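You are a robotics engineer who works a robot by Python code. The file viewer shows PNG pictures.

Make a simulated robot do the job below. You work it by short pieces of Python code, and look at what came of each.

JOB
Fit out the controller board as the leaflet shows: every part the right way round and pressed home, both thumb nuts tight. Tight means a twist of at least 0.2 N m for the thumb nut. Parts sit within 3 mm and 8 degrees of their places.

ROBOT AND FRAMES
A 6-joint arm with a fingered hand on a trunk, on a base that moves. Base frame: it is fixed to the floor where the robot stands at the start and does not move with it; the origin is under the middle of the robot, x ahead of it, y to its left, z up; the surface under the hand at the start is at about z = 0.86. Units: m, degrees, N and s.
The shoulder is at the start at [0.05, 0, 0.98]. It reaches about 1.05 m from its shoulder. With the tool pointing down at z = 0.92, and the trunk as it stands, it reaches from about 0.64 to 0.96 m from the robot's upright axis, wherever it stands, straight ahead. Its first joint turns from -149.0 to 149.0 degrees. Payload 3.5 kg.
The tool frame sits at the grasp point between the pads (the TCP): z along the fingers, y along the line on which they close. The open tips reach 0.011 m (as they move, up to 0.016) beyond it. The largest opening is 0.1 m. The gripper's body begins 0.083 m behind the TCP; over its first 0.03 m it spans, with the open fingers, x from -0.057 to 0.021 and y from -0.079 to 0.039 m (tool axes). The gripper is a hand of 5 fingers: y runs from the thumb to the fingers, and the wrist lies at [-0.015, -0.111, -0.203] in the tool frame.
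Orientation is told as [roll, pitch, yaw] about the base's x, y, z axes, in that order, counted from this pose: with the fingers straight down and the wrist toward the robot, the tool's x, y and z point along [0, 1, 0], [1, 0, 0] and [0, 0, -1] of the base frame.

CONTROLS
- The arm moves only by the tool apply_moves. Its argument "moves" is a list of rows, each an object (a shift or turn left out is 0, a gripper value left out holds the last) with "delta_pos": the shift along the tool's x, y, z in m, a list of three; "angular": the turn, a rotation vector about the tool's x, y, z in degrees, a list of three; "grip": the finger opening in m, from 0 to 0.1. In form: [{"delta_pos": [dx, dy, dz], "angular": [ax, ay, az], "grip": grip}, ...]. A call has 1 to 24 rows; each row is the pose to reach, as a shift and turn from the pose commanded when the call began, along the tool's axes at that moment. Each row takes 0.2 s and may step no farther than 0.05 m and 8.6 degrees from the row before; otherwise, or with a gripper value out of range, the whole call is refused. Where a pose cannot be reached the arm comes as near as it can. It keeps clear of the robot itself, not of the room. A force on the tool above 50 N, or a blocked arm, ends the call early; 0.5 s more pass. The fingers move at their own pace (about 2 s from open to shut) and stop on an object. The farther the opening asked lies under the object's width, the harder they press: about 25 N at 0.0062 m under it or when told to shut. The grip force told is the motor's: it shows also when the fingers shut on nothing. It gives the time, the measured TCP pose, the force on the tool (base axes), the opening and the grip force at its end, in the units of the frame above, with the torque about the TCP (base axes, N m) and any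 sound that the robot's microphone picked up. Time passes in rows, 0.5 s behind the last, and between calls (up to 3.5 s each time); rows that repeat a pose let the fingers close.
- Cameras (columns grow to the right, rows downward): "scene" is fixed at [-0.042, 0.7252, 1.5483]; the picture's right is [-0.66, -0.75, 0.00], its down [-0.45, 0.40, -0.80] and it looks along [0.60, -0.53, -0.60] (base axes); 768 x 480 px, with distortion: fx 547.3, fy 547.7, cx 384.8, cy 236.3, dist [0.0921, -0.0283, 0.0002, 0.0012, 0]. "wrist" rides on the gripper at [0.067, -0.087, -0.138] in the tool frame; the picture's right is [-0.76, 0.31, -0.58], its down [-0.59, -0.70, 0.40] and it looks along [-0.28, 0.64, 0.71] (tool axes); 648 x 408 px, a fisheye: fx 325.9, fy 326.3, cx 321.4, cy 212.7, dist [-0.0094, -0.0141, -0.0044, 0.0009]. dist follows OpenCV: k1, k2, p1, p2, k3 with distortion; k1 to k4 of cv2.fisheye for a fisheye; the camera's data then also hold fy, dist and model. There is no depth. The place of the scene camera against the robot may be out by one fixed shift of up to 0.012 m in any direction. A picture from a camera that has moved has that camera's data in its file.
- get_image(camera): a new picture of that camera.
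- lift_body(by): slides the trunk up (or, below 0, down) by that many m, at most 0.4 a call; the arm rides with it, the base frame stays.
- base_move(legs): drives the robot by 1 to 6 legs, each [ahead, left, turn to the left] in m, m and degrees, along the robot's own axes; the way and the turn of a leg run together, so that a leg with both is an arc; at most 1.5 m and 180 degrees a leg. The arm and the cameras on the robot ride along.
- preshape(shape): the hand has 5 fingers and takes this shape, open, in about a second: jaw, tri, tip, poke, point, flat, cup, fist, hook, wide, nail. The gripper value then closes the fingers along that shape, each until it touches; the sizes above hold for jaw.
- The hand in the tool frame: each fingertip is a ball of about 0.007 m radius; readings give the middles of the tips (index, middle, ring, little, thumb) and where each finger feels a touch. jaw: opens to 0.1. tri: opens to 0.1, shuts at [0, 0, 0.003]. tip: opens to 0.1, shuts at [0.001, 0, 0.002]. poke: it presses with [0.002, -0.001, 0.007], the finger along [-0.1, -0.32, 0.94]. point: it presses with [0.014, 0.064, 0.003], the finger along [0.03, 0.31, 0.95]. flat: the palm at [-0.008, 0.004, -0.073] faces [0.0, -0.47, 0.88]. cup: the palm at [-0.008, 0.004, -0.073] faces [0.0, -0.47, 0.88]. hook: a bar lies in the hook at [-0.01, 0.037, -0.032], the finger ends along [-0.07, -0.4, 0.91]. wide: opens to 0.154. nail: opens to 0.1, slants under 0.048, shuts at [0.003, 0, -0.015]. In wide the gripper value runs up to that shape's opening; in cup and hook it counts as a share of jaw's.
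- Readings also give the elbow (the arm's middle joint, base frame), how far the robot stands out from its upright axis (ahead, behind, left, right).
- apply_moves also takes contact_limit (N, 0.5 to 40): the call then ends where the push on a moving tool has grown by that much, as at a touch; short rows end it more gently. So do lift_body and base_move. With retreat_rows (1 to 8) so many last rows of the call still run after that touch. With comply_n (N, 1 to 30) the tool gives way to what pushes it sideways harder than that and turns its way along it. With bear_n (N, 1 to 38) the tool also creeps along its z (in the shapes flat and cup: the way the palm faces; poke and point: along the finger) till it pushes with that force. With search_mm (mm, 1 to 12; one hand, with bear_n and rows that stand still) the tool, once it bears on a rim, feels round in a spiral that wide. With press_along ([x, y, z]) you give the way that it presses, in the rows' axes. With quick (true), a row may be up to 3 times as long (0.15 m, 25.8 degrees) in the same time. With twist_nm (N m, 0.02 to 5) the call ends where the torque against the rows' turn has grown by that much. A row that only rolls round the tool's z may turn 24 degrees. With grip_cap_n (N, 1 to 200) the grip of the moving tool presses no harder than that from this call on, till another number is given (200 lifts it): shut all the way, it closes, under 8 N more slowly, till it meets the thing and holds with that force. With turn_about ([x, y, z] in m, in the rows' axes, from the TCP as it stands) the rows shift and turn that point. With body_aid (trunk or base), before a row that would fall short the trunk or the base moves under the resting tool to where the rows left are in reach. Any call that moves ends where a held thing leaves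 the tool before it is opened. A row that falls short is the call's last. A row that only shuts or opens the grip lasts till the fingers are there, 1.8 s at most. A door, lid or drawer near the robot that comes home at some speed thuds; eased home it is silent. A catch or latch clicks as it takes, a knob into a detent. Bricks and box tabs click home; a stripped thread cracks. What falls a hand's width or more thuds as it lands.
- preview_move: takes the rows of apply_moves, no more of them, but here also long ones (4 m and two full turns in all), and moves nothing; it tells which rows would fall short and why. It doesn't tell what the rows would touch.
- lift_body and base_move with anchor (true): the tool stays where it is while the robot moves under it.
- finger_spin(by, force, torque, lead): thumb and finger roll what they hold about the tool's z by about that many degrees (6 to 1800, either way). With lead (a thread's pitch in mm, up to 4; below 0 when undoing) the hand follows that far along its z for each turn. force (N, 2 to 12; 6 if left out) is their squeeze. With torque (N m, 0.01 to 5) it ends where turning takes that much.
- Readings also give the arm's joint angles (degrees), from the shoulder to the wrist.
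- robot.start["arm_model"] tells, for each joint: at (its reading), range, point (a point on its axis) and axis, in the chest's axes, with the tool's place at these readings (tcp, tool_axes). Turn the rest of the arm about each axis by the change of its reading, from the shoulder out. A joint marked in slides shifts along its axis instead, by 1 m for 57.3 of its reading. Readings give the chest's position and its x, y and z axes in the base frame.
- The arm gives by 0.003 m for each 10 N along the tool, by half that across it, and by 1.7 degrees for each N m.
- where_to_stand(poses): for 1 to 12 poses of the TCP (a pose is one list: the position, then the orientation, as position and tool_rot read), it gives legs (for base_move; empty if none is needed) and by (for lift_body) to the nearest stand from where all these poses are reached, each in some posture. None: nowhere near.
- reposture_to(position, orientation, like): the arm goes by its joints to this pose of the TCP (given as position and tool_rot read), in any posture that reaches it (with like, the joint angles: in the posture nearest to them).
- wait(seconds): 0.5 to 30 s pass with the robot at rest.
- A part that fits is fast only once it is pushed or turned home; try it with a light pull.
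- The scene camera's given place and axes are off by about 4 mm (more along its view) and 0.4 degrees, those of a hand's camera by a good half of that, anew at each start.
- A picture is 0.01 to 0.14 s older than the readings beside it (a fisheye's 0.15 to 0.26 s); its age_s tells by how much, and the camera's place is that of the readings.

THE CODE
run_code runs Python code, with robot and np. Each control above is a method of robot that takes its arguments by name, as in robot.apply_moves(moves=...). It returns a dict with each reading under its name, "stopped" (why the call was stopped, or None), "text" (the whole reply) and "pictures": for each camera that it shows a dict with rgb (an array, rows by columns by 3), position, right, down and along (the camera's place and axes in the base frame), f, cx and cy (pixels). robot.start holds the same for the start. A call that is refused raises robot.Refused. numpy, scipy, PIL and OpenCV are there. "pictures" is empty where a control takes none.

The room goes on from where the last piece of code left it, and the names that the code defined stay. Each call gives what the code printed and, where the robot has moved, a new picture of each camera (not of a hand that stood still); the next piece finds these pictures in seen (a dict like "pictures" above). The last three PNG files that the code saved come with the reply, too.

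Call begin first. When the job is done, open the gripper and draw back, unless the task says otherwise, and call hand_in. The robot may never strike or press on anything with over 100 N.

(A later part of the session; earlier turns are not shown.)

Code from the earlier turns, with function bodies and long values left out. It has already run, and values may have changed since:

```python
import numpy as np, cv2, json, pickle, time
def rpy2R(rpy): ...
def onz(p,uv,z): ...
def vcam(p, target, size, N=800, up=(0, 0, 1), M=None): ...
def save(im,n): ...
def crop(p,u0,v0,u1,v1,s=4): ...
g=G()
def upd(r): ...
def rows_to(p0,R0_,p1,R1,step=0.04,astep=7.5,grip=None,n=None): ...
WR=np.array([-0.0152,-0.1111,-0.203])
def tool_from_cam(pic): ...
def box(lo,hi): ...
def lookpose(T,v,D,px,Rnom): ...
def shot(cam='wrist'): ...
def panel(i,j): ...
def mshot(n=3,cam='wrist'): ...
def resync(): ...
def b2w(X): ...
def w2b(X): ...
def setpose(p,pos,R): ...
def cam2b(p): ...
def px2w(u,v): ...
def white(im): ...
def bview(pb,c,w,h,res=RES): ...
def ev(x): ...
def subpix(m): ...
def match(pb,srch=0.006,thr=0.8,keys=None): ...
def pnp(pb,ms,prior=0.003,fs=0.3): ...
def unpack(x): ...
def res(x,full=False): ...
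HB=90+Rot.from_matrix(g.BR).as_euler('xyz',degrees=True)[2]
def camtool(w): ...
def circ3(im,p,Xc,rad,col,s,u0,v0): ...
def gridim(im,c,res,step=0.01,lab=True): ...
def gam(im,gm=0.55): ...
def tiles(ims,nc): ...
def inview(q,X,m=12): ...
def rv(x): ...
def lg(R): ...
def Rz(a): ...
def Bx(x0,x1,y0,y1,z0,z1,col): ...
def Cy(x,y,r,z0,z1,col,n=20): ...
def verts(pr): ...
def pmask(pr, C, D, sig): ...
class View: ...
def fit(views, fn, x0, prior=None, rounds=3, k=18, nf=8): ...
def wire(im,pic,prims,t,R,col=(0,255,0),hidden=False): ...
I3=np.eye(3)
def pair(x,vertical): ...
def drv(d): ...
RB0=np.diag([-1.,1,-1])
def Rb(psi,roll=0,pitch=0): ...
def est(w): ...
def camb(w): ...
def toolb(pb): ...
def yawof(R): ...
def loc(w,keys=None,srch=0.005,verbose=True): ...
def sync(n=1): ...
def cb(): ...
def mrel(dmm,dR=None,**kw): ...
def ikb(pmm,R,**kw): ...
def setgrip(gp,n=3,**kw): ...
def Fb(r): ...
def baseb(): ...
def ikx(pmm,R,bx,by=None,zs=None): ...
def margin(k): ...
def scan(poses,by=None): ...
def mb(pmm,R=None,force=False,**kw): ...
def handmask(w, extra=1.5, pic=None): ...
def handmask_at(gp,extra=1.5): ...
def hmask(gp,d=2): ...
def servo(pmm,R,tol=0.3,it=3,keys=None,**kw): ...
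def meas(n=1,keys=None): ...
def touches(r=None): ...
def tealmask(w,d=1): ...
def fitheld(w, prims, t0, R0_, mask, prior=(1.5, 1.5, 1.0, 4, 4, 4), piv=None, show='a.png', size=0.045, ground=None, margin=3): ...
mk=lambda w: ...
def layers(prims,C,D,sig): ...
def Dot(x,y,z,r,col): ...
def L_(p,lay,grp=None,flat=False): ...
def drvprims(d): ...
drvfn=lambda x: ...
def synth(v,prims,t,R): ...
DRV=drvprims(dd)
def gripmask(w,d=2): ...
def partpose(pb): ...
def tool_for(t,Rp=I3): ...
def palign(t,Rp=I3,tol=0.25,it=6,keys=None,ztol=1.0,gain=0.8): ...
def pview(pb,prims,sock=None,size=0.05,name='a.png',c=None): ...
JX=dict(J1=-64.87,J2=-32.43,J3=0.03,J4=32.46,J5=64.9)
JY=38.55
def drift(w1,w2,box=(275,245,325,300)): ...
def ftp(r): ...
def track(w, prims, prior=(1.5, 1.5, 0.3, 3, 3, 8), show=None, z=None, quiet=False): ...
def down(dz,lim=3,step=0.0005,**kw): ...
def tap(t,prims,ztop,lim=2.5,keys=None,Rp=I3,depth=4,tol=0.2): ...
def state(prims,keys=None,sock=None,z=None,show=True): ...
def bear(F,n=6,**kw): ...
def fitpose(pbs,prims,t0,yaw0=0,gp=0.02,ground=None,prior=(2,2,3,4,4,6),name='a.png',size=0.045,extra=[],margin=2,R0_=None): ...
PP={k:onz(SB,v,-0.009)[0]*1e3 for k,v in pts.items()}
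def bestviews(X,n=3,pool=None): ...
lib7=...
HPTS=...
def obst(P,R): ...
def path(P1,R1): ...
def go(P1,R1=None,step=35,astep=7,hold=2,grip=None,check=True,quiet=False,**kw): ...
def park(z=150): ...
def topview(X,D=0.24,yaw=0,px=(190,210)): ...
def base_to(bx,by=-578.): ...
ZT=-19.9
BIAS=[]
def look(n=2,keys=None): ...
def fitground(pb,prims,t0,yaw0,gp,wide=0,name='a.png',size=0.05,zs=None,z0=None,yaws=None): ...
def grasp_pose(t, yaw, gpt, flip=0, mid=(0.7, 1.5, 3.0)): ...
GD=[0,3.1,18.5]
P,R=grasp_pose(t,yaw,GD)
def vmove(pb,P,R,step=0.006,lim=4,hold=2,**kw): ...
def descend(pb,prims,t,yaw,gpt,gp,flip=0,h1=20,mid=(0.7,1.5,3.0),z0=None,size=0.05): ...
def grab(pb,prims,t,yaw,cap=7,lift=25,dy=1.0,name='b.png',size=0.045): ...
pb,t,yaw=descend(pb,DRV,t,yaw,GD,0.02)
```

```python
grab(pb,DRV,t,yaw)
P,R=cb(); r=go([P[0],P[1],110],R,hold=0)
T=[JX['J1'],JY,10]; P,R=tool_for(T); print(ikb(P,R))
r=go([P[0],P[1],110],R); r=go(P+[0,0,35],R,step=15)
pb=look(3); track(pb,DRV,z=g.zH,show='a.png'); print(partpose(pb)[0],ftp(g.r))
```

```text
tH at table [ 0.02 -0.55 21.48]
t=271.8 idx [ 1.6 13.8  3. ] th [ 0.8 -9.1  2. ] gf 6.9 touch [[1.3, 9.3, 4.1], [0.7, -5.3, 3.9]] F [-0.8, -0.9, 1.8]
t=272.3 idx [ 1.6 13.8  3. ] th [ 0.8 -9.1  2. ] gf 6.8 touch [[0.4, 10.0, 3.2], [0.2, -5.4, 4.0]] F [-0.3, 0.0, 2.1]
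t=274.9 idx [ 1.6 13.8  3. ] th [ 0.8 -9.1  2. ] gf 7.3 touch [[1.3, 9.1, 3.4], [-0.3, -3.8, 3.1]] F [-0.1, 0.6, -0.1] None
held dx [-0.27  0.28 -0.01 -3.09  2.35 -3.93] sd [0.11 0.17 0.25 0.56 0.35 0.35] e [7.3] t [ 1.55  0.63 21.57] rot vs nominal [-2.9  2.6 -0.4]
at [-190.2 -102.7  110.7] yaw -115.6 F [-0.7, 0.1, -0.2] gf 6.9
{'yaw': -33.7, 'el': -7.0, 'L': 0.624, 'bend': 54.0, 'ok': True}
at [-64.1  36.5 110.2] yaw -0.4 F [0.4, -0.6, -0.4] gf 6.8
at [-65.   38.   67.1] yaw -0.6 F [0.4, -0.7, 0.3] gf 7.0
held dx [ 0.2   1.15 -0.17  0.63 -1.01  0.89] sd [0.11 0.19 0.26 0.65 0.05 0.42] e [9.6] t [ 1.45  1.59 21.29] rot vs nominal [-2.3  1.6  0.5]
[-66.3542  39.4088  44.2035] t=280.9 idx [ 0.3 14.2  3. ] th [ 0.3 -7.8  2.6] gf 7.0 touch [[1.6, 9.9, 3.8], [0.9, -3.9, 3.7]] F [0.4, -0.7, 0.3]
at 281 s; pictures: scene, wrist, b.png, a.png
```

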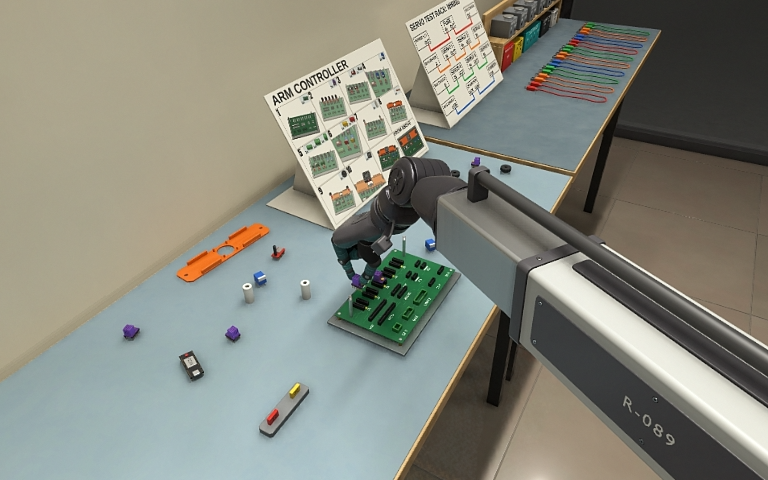

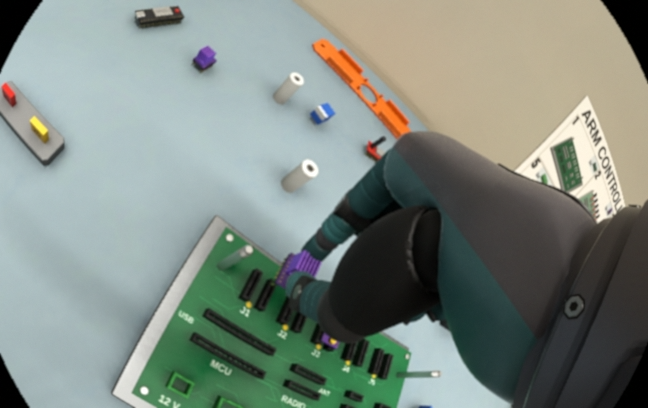

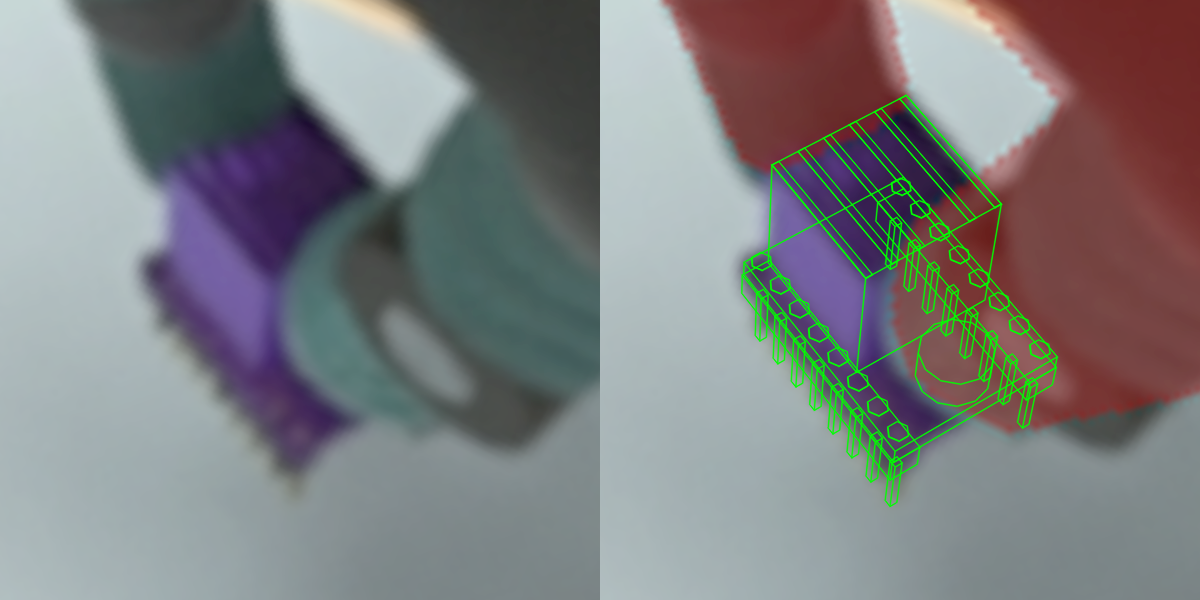

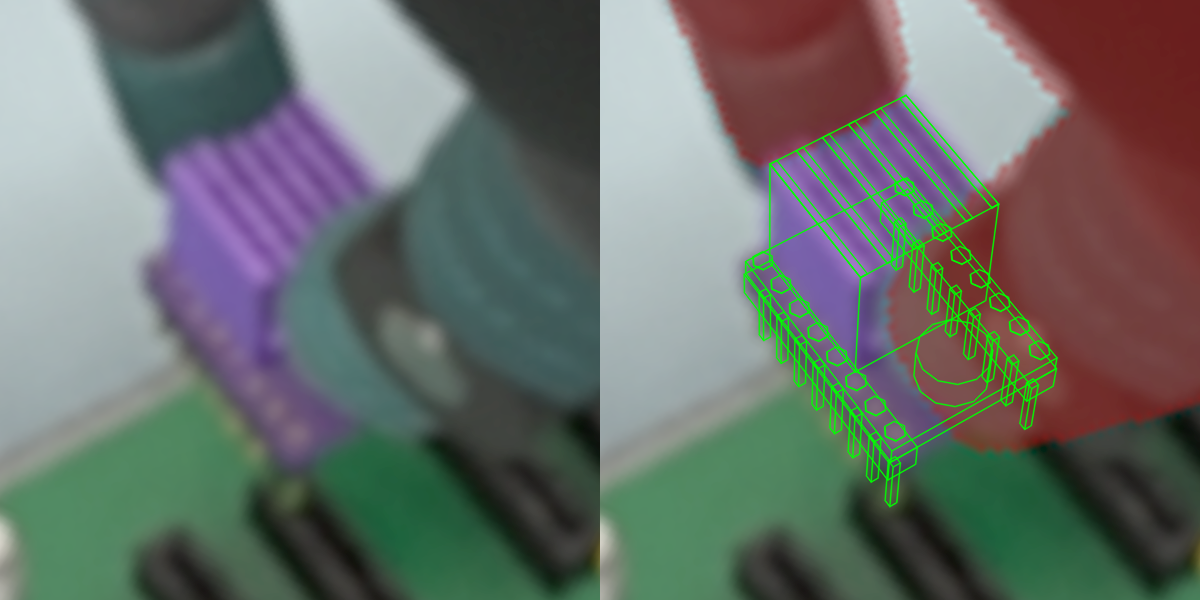

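```python
import io, contextlib
def quietly(f,*a,**k):
    with contextlib.redirect_stdout(io.StringIO()): return f(*a,**k)
def align(t,prims,Rp=I3,tol=0.4,it=5,keys=None,ztol=1.0,rtol=1.0,tracker=None):
    for i in range(it+1):
        pb=look(2,keys); assert pb['ok']
        if tracker: quietly(tracker,pb)
        else: quietly(track,pb,prims,z=g.zH)
        tp,Rq=partpose(pb); d=np.array(t)-tp; dr=lg(Rp@Rq.T)
        print(' part err',d.round(2),dr.round(1),'| in hand',g.tH.round(1),lg(g.RH@RB0).round(1))
        if (abs(d[:2]).max()<tol and abs(d[2])<ztol and abs(dr).max()<rtol*1.3) or i==it: return pb
        p,Rt=toolb(pb)
        if abs(dr).max()>rtol:
            P,R=tool_for(t,Rp); r=mrel(P-p*1e3,dr,hold=3,quiet=True,step=0.005,contact_limit=4)
        else: r=mrel(d*(0.8 if abs(d).max()<1.5 else 1),None,hold=3,quiet=True,step=0.005,contact_limit=4)
        if r['stopped']: print('TOUCH',ftp(r)); return look(2,keys)
def search(F=5,mm=2,**kw):
    r=bear(F,3,search_mm=mm,**kw); return 'snap' in r['text'] or 'click' in r['text']
pb=align([T[0],T[1],18],DRV,it=1)
pb=align([T[0],T[1],10.3],DRV)
ok=search(); pb=state(DRV,sock=pair([T[0],JY,23.1,5.5,12.7,8],1))
```

```text
part err [  1.44  -0.91 -26.17] [0.1 1.2 0.7] | in hand [ 1.4  1.6 21.3] [-2.5  1.5  0.4]
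 part err [1.21 1.61 0.84] [-1.2 -0.9 -0.4] | in hand [ 1.8  0.4 21.4] [-3.9  2.4 -0.4]
 part err [ 1.25  1.62 -6.9 ] [-1.3 -0.9 -0.4] | in hand [ 1.9  0.4 21.4] [-3.9  2.5 -0.4]
 part err [-0.54  0.16 -0.91] [-0.4  0.9 -0.9] | in hand [ 1.5  0.8 21.3] [-4.5  1.5 -0.8]
 part err [-0.92 -1.22  0.1 ] [1.1 2.6 0.3] | in hand [ 0.9  1.9 21.2] [-3.  -0.1  0.4]
 part err [-0.5   0.6  -0.19] [-0.3 -0.5 -0. ] | in hand [ 1.2  0.6 21.3] [-3.   0.6  0. ]
 part err [0.26 0.88 0.68] [ 0.1 -0.9 -0.2] | in hand [ 1.2  0.7 21.2] [-2.9  0.6 -0.2]
 part err [0.2  0.2  0.54] [ 0.  -0.7 -0.3] | in hand [ 1.1  0.7 21.3] [-2.9  0.3 -0.2]
bear 5 t=290.7 idx [ 0.1 14.1  3. ] th [-0.3 -7.5  2.8] gf 6.5 touch [[1.1, 9.8, 3.1], [0.0, -3.1, 2.8]] F [0.8, -2.0, 1.1] mean [0.48, -0.28, 2.32] | ['the tool went since the first touch: [0.0002, 0.0002, 0.0008]', 'heard: snap', 'stopped in row 3: it sank and bears again, or is held from two sides; the commanded pose is now the measured one']
tool [-64.13  38.59  24.25] rigid [-65.33  38.17   3.  ]
held dx [-0.1  -0.08 -0.8  -0.61  0.76 -0.3 ] sd [0.18 0.27 0.43 0.87 0.43 0.47] e [7.7] t [ 1.21  0.76 20.46] rot vs nominal [-3.5  1.1 -0.5]
refit [-65.46  38.32   3.78] [0.6 1.4 0.5]
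at 291 s; pictures: scene, wrist, a.png
```

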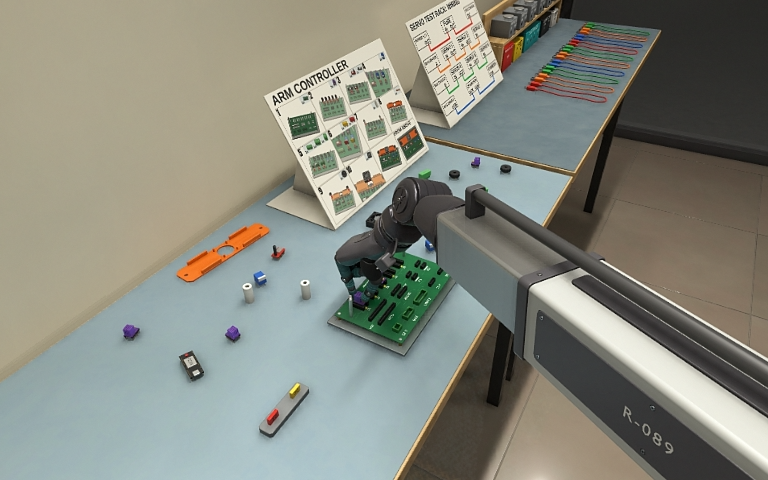

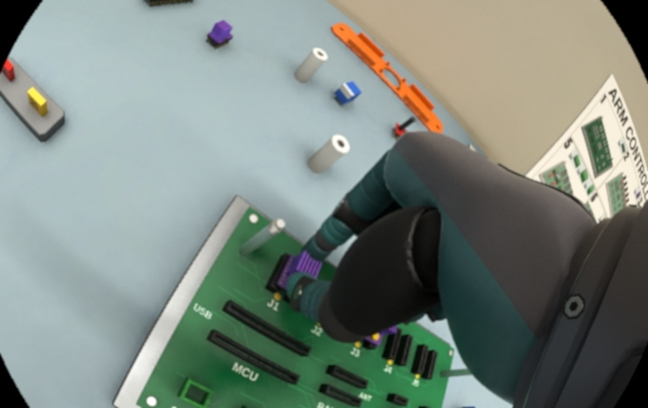

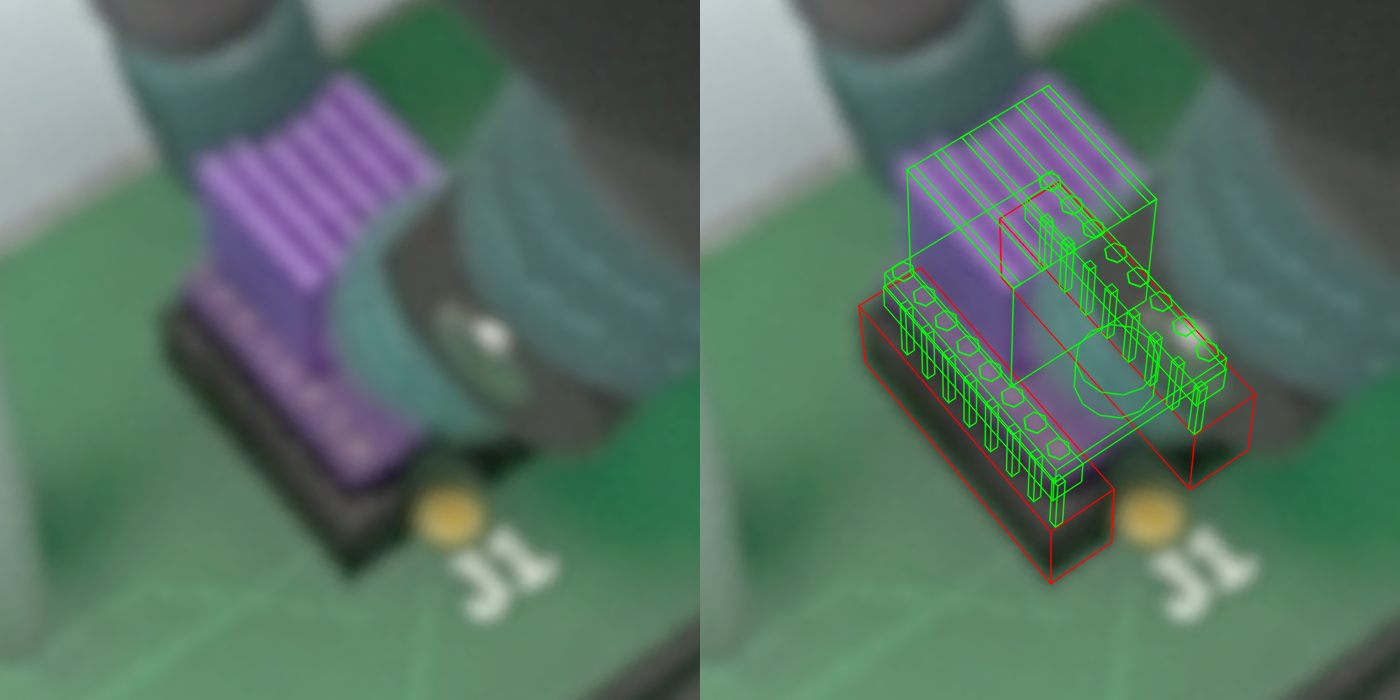

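```python
def release(gp=0.02,F=10,up=70):
    if F:
        r=bear(F,7); pb=look(1); print('pressed',partpose(pb)[0].round(2))
        r=mrel([0,0,F*0.25],quiet=True,hold=1); print(ftp(r))
    r=setgrip(gp,4); print(ftp(r))
    r=mrel([0,0,20],step=0.005,hold=0,contact_limit=4,quiet=True); assert not r['stopped'],r['stopped']
    r=mrel([0,0,up-20],step=0.02,hold=2,quiet=True)
release()
A=[look(3)]
r=go([-20,20,100],Rb(-20)); A.append(look(3))
t,R=fitpose(A,[p for p in DRV if p['grp']!='pin'],[JX['J1'],38.5,3.4],name='b.png')
r=go([-200,120,100],Rb(0),grip=0.026)
w=base_to(-400,-590)
P,R=topview([-260,200,-10]); r=go(P,R); SV={}; SV['d2']=look(3)
ims=[gridim(gam(bview(SV['d2'],PP[k]*1e-3,0.08,0.08,0.00016),0.7),PP[k]*1e-3,0.00016) for k in ('d2','d1','mcu')]
save(tiles(ims,3),'a.png')
```

```text
bear 10 t=292.3 idx [ 0.9 15.1  3.1] th [-0.3 -7.5  2.8] gf 6.9 touch [[0.8, 10.3, 3.4], [0.2, -5.0, 5.0]] F [-2.0, -1.0, 10.5] mean [-0.5, -1.41, 8.58] | []
pressed [-65.38  38.25   3.12]
t=292.8 idx [ 0.9 15.1  3.1] th [-0.3 -7.5  2.8] gf 6.4 touch [[0.7, 10.4, 3.4], [0.6, -4.0, 4.0]] F [-0.3, -2.0, 4.0]
t=295.3 idx [ 0.1 16.7  4. ] th [ -0.2 -16.7   2.1] gf 0.0 touch None F [-0.5, -0.1, -0.7]
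resync [-1.9 -0.3 -4.5]
at [-20.4  18.1  95.5] yaw -20.1 F [-0.8, -0.3, -0.2] gf 0.0
pose [-65.51  37.67   5.6 ] tilt [-0.5  0.4] yaw -0.2 sd [0.15 0.19 0.49 0.39 0.33 0.28] [10.2 12.8]
at [-202.1  119.8  100.2] yaw 0.0 F [0.3, -0.1, 0.6] gf 0.1
base [-398. -592.] [-0.2002, 0.4197, 19.3] tool [-201.5  156.9  100.9]
at [-186.8  213.    69.4] yaw -0.9 F [-0.2, -0.4, 0.0] gf 0.1
at 303 s; pictures: scene, wrist, b.png, a.png
```

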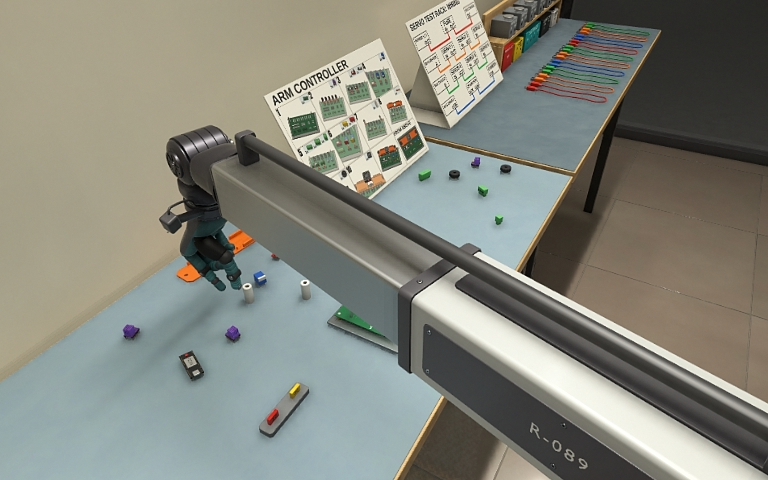

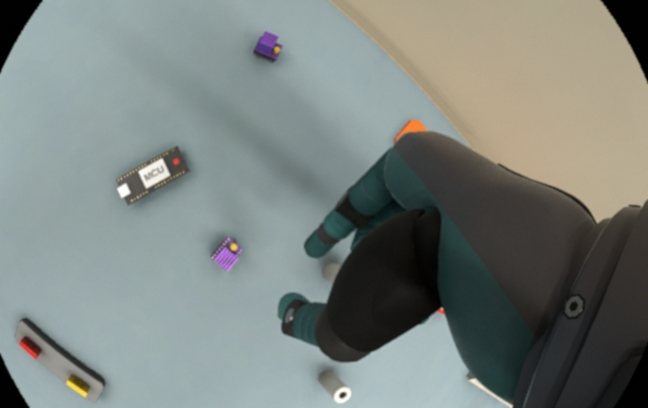

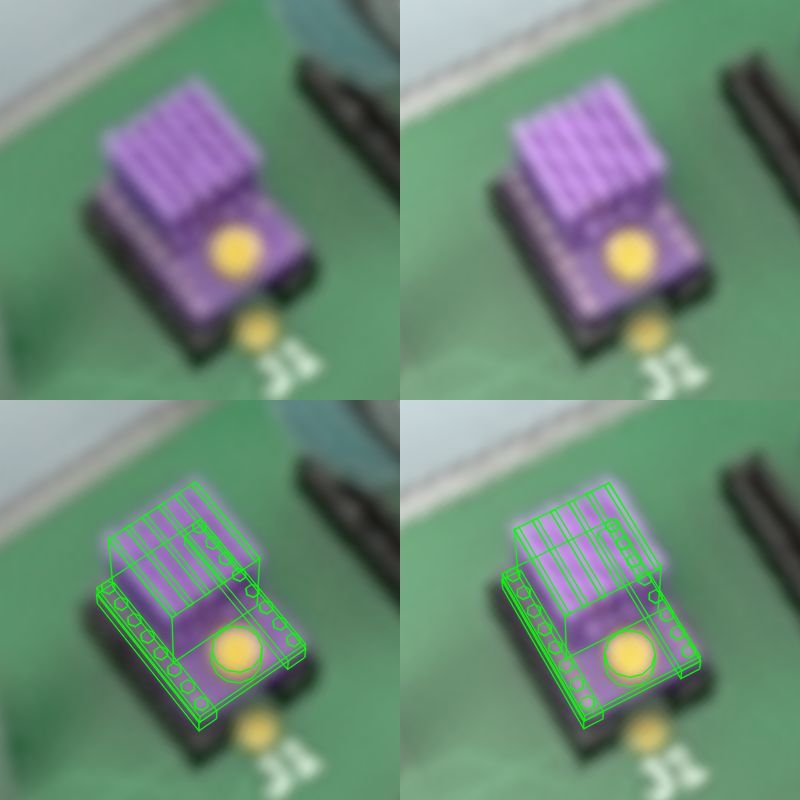

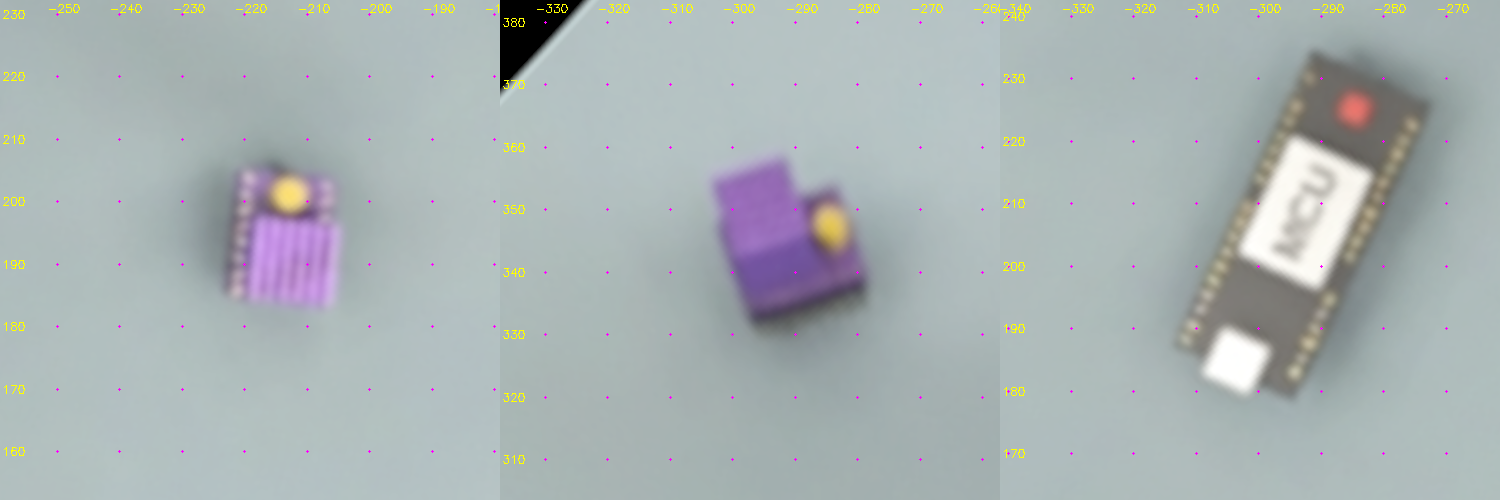

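```python
q=SV['d2']; print(onz(q,[(400,72),(340,12),(460,140)],-0.02)*1e3)
t2,y2=fitground(q,DRV,[-214,194],175,0.026,wide=2,name='a.png',zs=0.2)
t1,y1=fitground(q,DRV,[-290,343],110,0.026,wide=2,name='b.png',zs=0.2)
save(crop(q,320,0,480,150,5),'c.png')
print(np.round(BIAS,2)[-12:])
```

```text
[[-182.9941  433.9937  -20.    ]
 [-270.0209  437.3525  -20.    ]
 [ -79.2879  433.4515  -20.    ]]
ground pose [-213.7   194.34  -19.84] yaw 174.9 sd [0.05 0.04 0.2  0.32] [10.6] reading
ground pose [-290.65  344.5   -19.91] yaw 108.2 sd [0.07 0.14 0.2  0.5 ] [5.8] reading
[[   0.62   -0.49 -399.26   -1.97    0.09   -1.26]
 [   0.62   -0.49 -399.26   -1.96    0.09   -1.26]
 [   0.62    0.29 -398.14   -2.44    0.13   -1.31]
 [   0.62    0.29 -398.14   -2.44    0.13   -1.32]
 [   0.63   -0.19 -398.24   -1.01   -0.55   -1.58]
 [   0.63   -0.19 -398.24   -1.93    0.61   -1.68]
 [   0.63    0.29 -398.14   -1.68    0.82   -1.41]
 [   0.63    0.29 -398.14   -2.08    0.58   -1.57]
 [   0.63    0.29 -398.24   -1.42   -0.1    -1.28]
 [   0.63   -0.01 -398.15   -2.02    0.4    -2.27]
 [   0.63   -0.01 -399.28   -2.46    0.38   -0.12]
 [   0.6   -20.09 -399.28   -1.71    1.35   -0.27]]
at 303 s; pictures: a.png, b.png, c.png
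```

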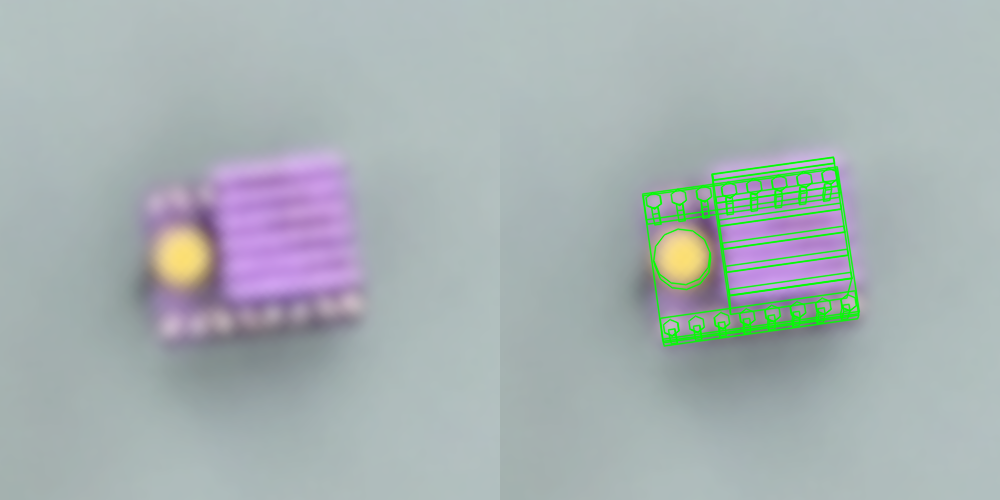

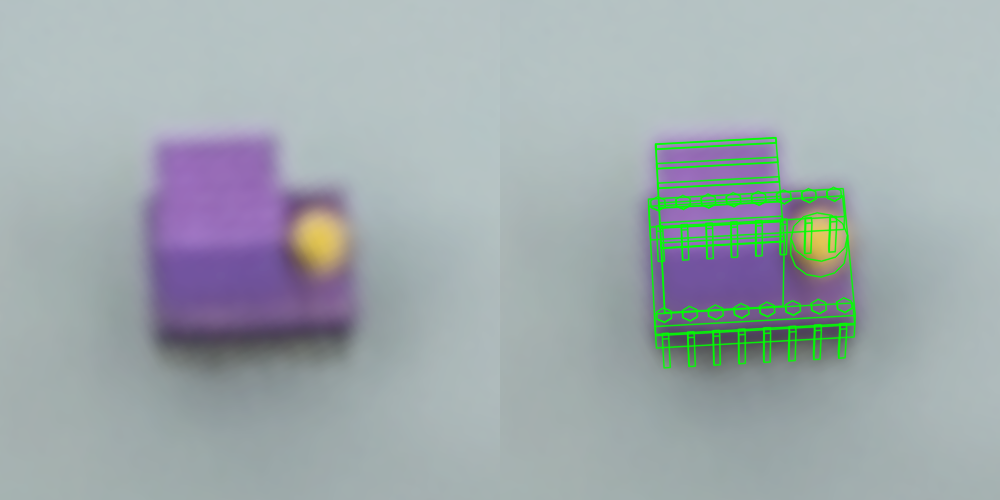

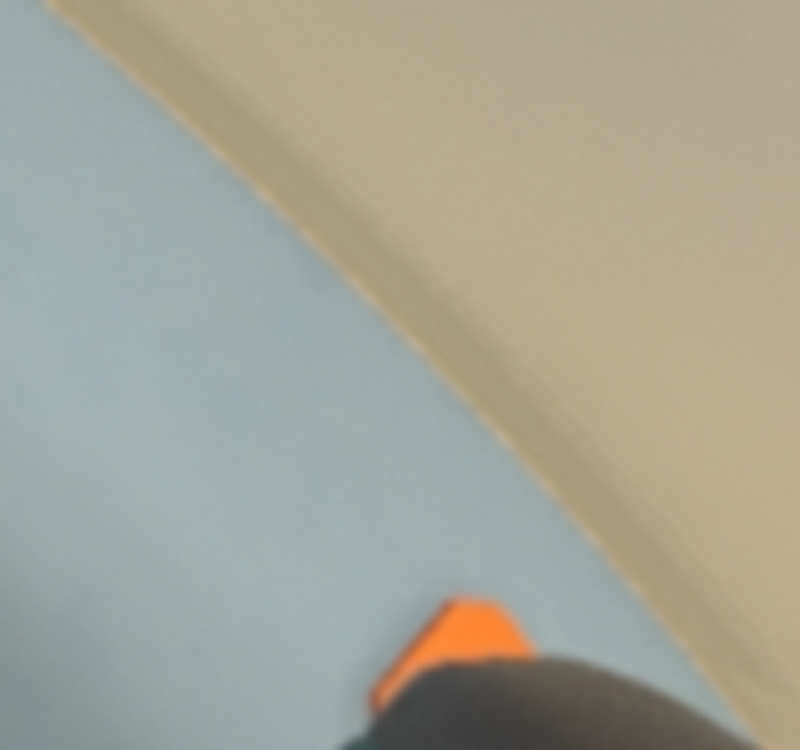

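```python
g.BO=g.BO-g.BR@np.array([-1.9,0,-1.2])*1e-3
t,yaw=t2+[-1.9,0,0],y2
P,R=grasp_pose(t,yaw,GD,180); print(ikb(P,R))
r=go(P+[0,0,70],R); r=go(P+[0,0,45],R)
pb=look(3); t,yaw=fitground(pb,DRV,t,yaw,0.026,wide=2,name=None)
pb,t,yaw=descend(pb,DRV,t,yaw,GD,0.02,flip=180)
```

```text
{'yaw': -17.5, 'el': -9.6, 'L': 0.656, 'bend': 44.5, 'ok': True}
at [-216.6  190.5   71.1] yaw -5.1 F [0.4, -0.7, -0.6] gf 0.1
at [-215.2  190.5   45.5] yaw -5.1 F [0.2, 0.5, -0.9] gf 0.0
ground pose [-214.82  194.13  -20.39] yaw 174.2 sd [0.23 0.28 0.62 0.41] [6.6] reading
ground pose [-214.    194.54  -20.13] yaw 174.0 sd [0.28 0.35 0.66 0.46] [5.3] reading
ground pose [-215.21  194.61  -19.97] yaw 174.9 sd [0.29 0.38 0.62 0.47] [5.] reading
left to go (tool axes) [0.52 0.11 0.56] [0.  0.2 0.9] t=309.1 idx [ 0.  16.8  3.7] th [ -0.2 -18.2   2.9] gf 0.2 touch None F [0.5, 0.5, 0.3]
at 309 s; pictures: scene, wrist, a.png
```

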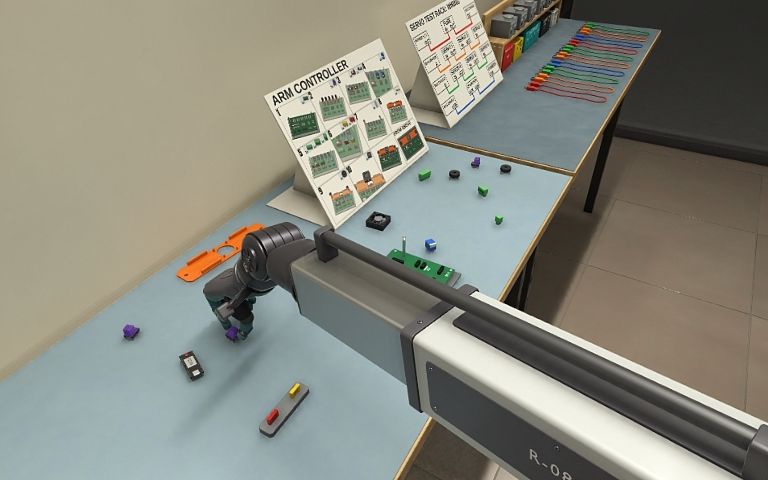

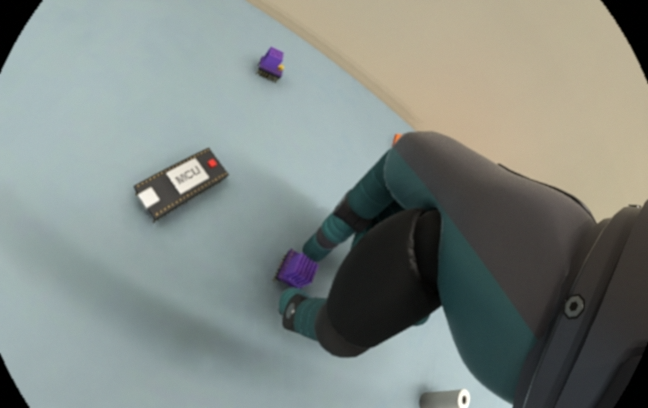

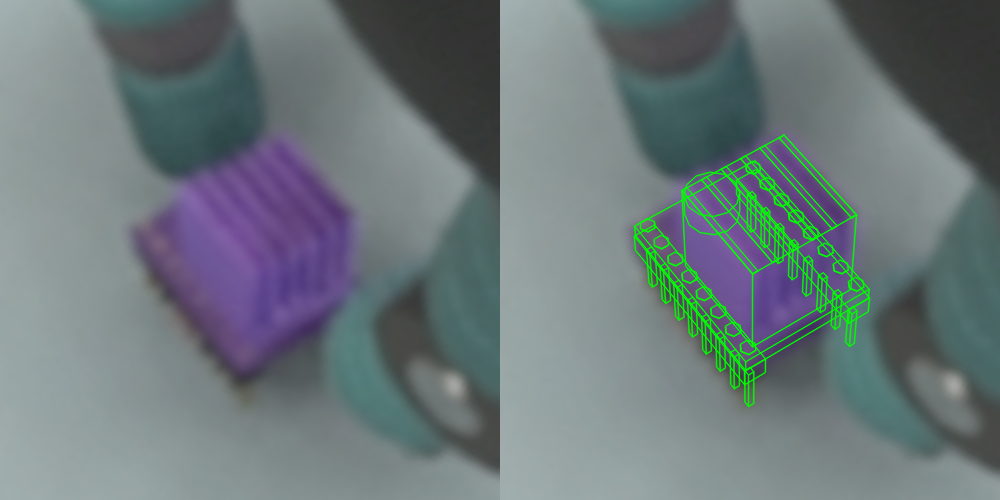

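```python
def setdown(xy,yaw,prims,gp=0.022,zc=90,z0=None,up=70):
    z0=ZT if z0 is None else z0
    P0,R0_=cb()
    if P0[2]<zc: go([P0[0],P0[1],zc],R0_,hold=0,quiet=True,check=False)
    P,R=tool_for([xy[0],xy[1],z0],Rz(yaw)); go([P[0],P[1],zc],R,hold=0,quiet=True); go(P+[0,0,20],R,step=20)
    pb=look(2); track(pb,prims,z=g.zH,show=None)
    P,R=tool_for([xy[0],xy[1],z0],Rz(yaw)); vmove(pb,P+[0,0,3],R,step=0.005)
    r=down(7,lim=2.5,step=0.0005); pb=look(1); print('set at',partpose(pb)[0].round(1))
    r=setgrip(gp,4)
    r=mrel([0,0,22],step=0.005,contact_limit=4,quiet=True); r=mrel([0,0,up-22],step=0.02,hold=1,quiet=True)
grab(pb,DRV,t,yaw)
```

```text
tH at table [ 1.38  5.7  22.06]
t=310.8 idx [ 0.6 16.6  3. ] th [ -0.4 -15.4   2.5] gf 0.2 touch None F [0.5, -0.4, 1.2]
t=311.4 idx [ 1.  15.3  3.4] th [ -0.4 -15.4   2.5] gf 0.1 touch None F [0.1, 0.3, 1.0]
t=313.6 idx [1.6 9.1 1.6] th [ -0.4 -15.4   2.5] gf 0.2 touch None F [-0.9, -0.3, -0.4] None
held dx [ 1.3   3.67 -0.04  5.86 -3.02 -0.54] sd [0.15 0.21 0.29 0.91 0.63 0.93] e [7.] t [ 1.01  7.46 22.22] rot vs nominal [   5.     8.2 -169.2]
at 314 s; pictures: scene, wrist, b.png
```

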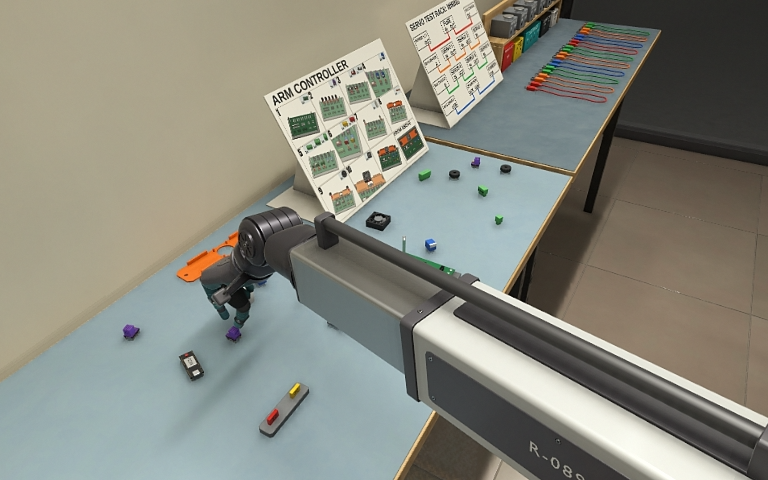

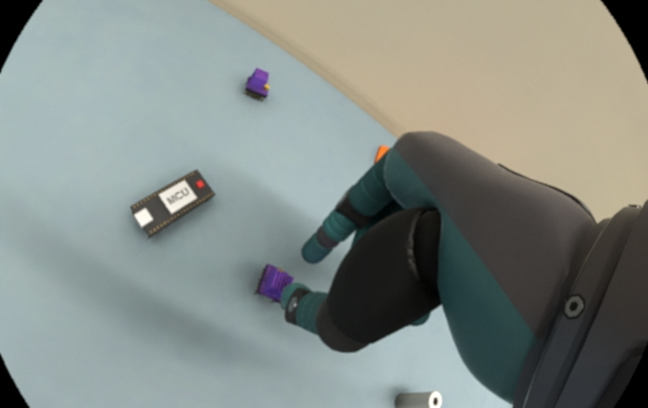

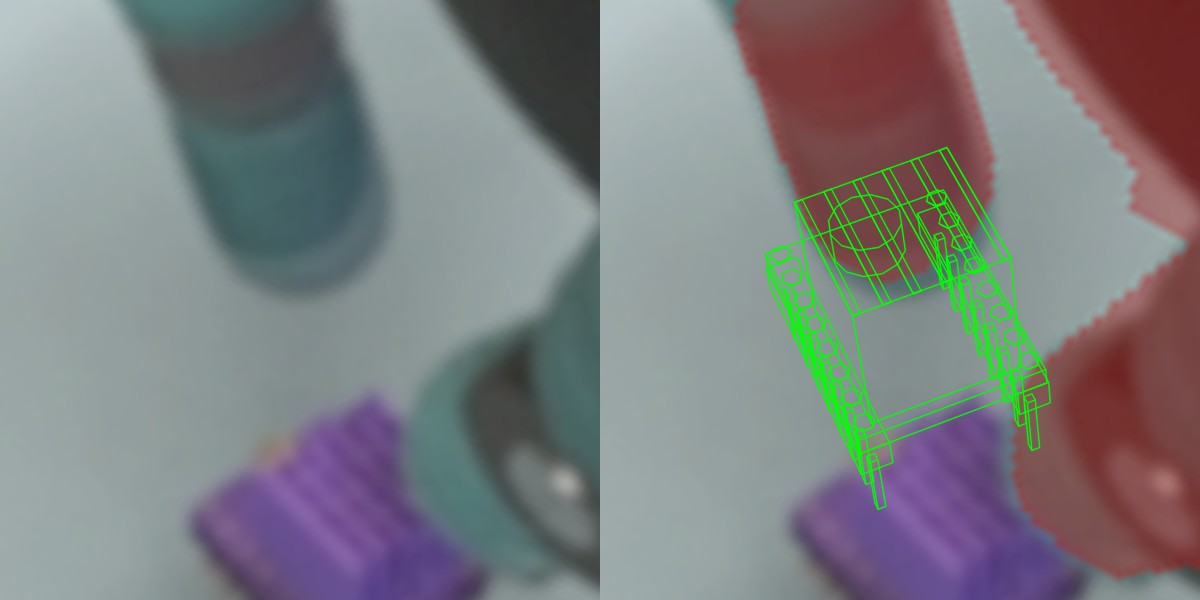

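```python
def shut(cap=7,cap0=8):
    r=setgrip(0.0,4,grip_cap_n=max(cap,cap0)); print(ftp(r))
    for i in range(8):
        tc=r.get('touch')
        if r['grasp_force']>0.75*cap and tc and tc[0] and tc[4]: break
        r=upd(robot.wait(seconds=0.7)); print(ftp(r))
    else: raise RuntimeError('no grip')
    r=setgrip(0.0,2,grip_cap_n=cap); print(ftp(r)); return r
def grab(pb,prims,t,yaw,cap=7,lift=25,dy=1.0,name='b.png',size=0.045):
    p,Rt=toolb(pb); g.tH=Rt.T@(np.array(t)-p*1e3)+[0,dy,0]; g.RH=Rt.T@Rz(yaw); z=g.tH[2]; print('tH at table',g.tH.round(2))
    shut(cap)
    r=mrel([0,0,lift],step=0.005,hold=2,quiet=True); print(ftp(r),r['stopped'])
    w=mshot(3); track(w,prims,z=z,show=name); g.zH=z
r=setgrip(0.026,4); r=mrel([0,0,20],hold=2,quiet=True); print(ftp(r))
pb=look(3); t,yaw=fitground(pb,DRV,t,yaw,0.026,wide=2,name=None)
pb,t,yaw=descend(pb,DRV,t,yaw,GD,0.02,flip=180)
grab(pb,DRV,t,yaw)
```

```text
t=318.1 idx [-0.1 19.9  2.8] th [  0.  -20.4   3.7] gf 0.2 touch None F [0.7, 0.2, -0.8]
ground pose [-215.03  193.55  -20.2 ] yaw 181.5 sd [0.23 0.27 0.61 0.4 ] [6.3] reading
ground pose [-214.69  191.75  -20.45] yaw 181.3 sd [0.22 0.37 0.64 0.43] [6.1] reading
ground pose [-215.    191.46  -19.9 ] yaw 181.9 sd [0.19 0.31 0.46 0.2 ] [4.9] reading
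left to go (tool axes) [ 0.52 -0.42 -1.27] [-0.3 -0.2  0.4] t=321.7 idx [ 0.  16.4  3.6] th [  0.  -18.7   2.3] gf 0.0 touch [[0.9, 13.6, 8.1], None] F [-0.4, 0.3, 1.4]
tH at table [ 1.17  5.08 20.25]
t=325.6 idx [-0.2 17.1  4.4] th [ 1.1 -6.   3.5] gf 7.5 touch [[0.8, 14.9, 4.7], [2.4, 0.2, 2.7]] F [0.5, -0.8, 2.0]
t=326.5 idx [ 0.1 17.5  2.2] th [ 0.  -4.7  2. ] gf 6.5 touch [[1.0, 15.1, 3.8], [1.8, 1.3, 3.2]] F [0.1, 0.3, 2.2]
t=328.6 idx [ 0.9 17.8  4. ] th [-0.2 -6.2  2.6] gf 3.5 touch [[0.7, 13.5, 3.6], [1.4, 0.1, 3.5]] F [-0.4, 0.4, 0.3] None
held dx [-0.61  2.83 -0.09  7.01  1.22  3.81] sd [0.12 0.21 0.28 0.52 0.34 0.39] e [6.8] t [ 3.36  5.86 20.28] rot vs nominal [  2.6 -10.6 171. ]
at 329 s; pictures: scene, wrist, a.png, b.png
```

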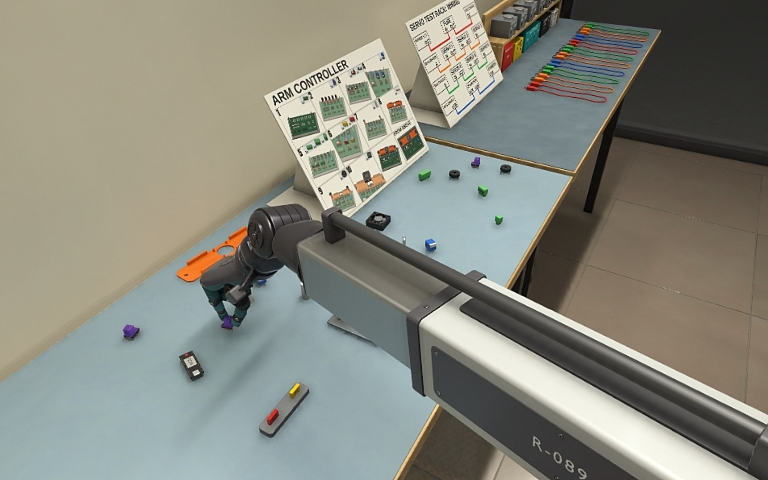

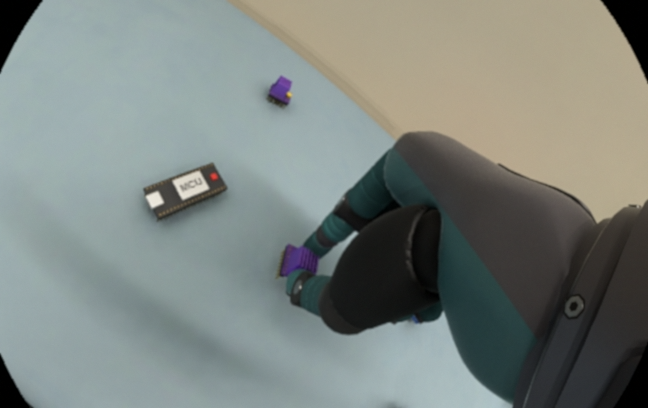

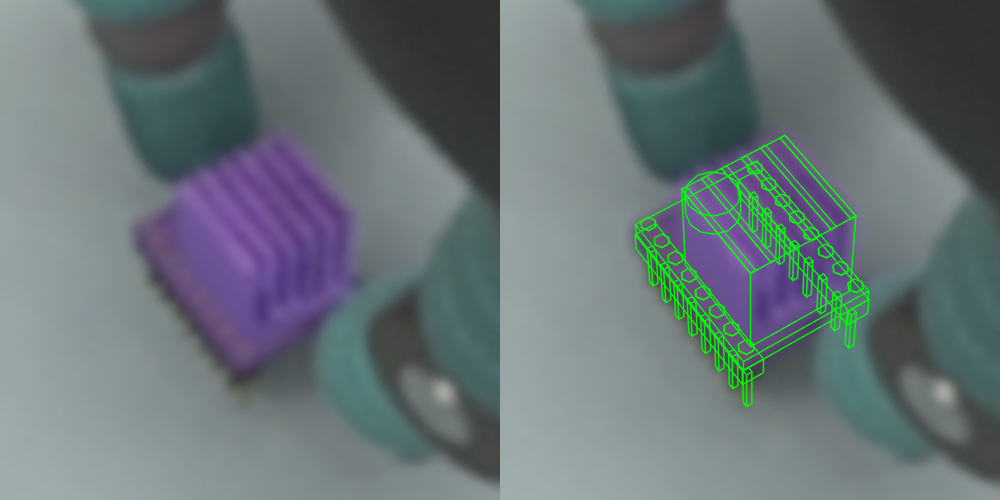

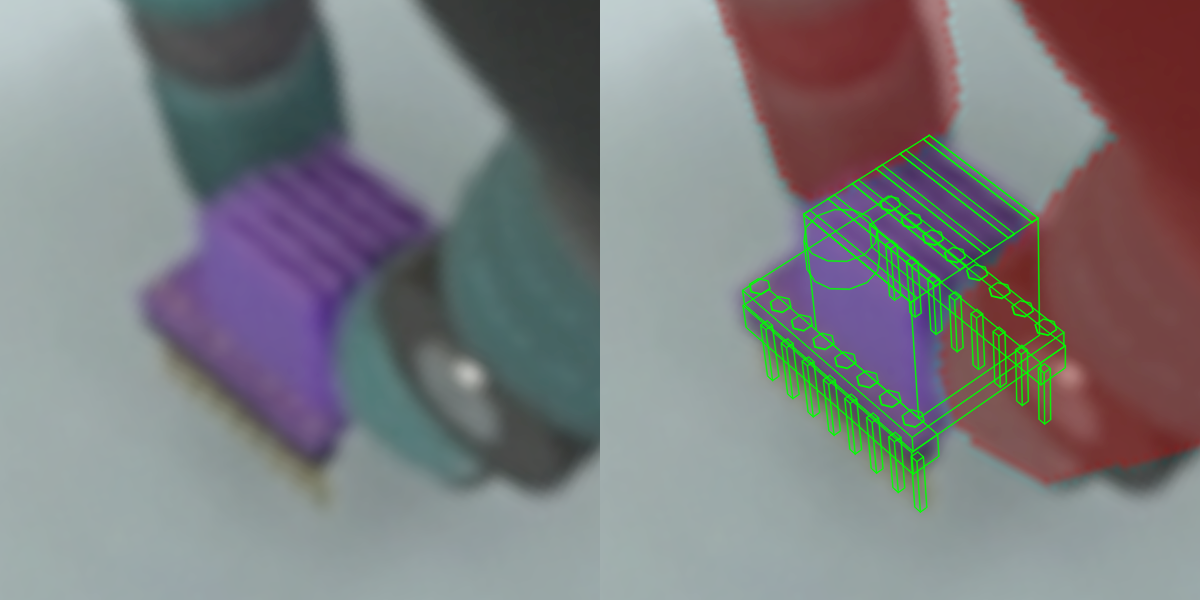

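```python
r=mrel([0,0,-20],step=0.005,quiet=True,contact_limit=2.5); print(ftp(r))
r=down(6,lim=2.0)
r=setgrip(0.028,4); print(ftp(r))
r=mrel([0,0,40],step=0.006,hold=2,quiet=True)
pb=look(3); t,yaw=fitground(pb,DRV,t,yaw,0.026,wide=6)
```

```text
t=330.0 idx [ 0.9 17.8  4. ] th [ 0.5 -5.9  2.9] gf 2.9 touch [[1.6, 13.3, 2.6], [2.0, 0.0, 3.8]] F [-0.6, 0.1, 0.3]
stopped: stopped in row 12: the force on the tool changed by as much as was asked; the commanded po
t=333.0 idx [ 0.4 18.4  3.3] th [ 0.5 -5.9  2.9] gf 3.9 touch [[0.9, 13.8, 4.6], [1.7, -0.1, 3.6]] F [-0.7, -0.2, 1.0] Fb [-0.  -0.7  1. ] []
t=335.1 idx [-0.1 22.3  4.7] th [ -0.7 -21.8   3.3] gf 0.0 touch None F [0.5, -0.6, -0.5]
ground pose [-217.12  195.05  -20.05] yaw 189.0 sd [0.18 0.31 0.59 0.38] [7.2] reading
at 337 s; pictures: scene, wrist, a.png
```

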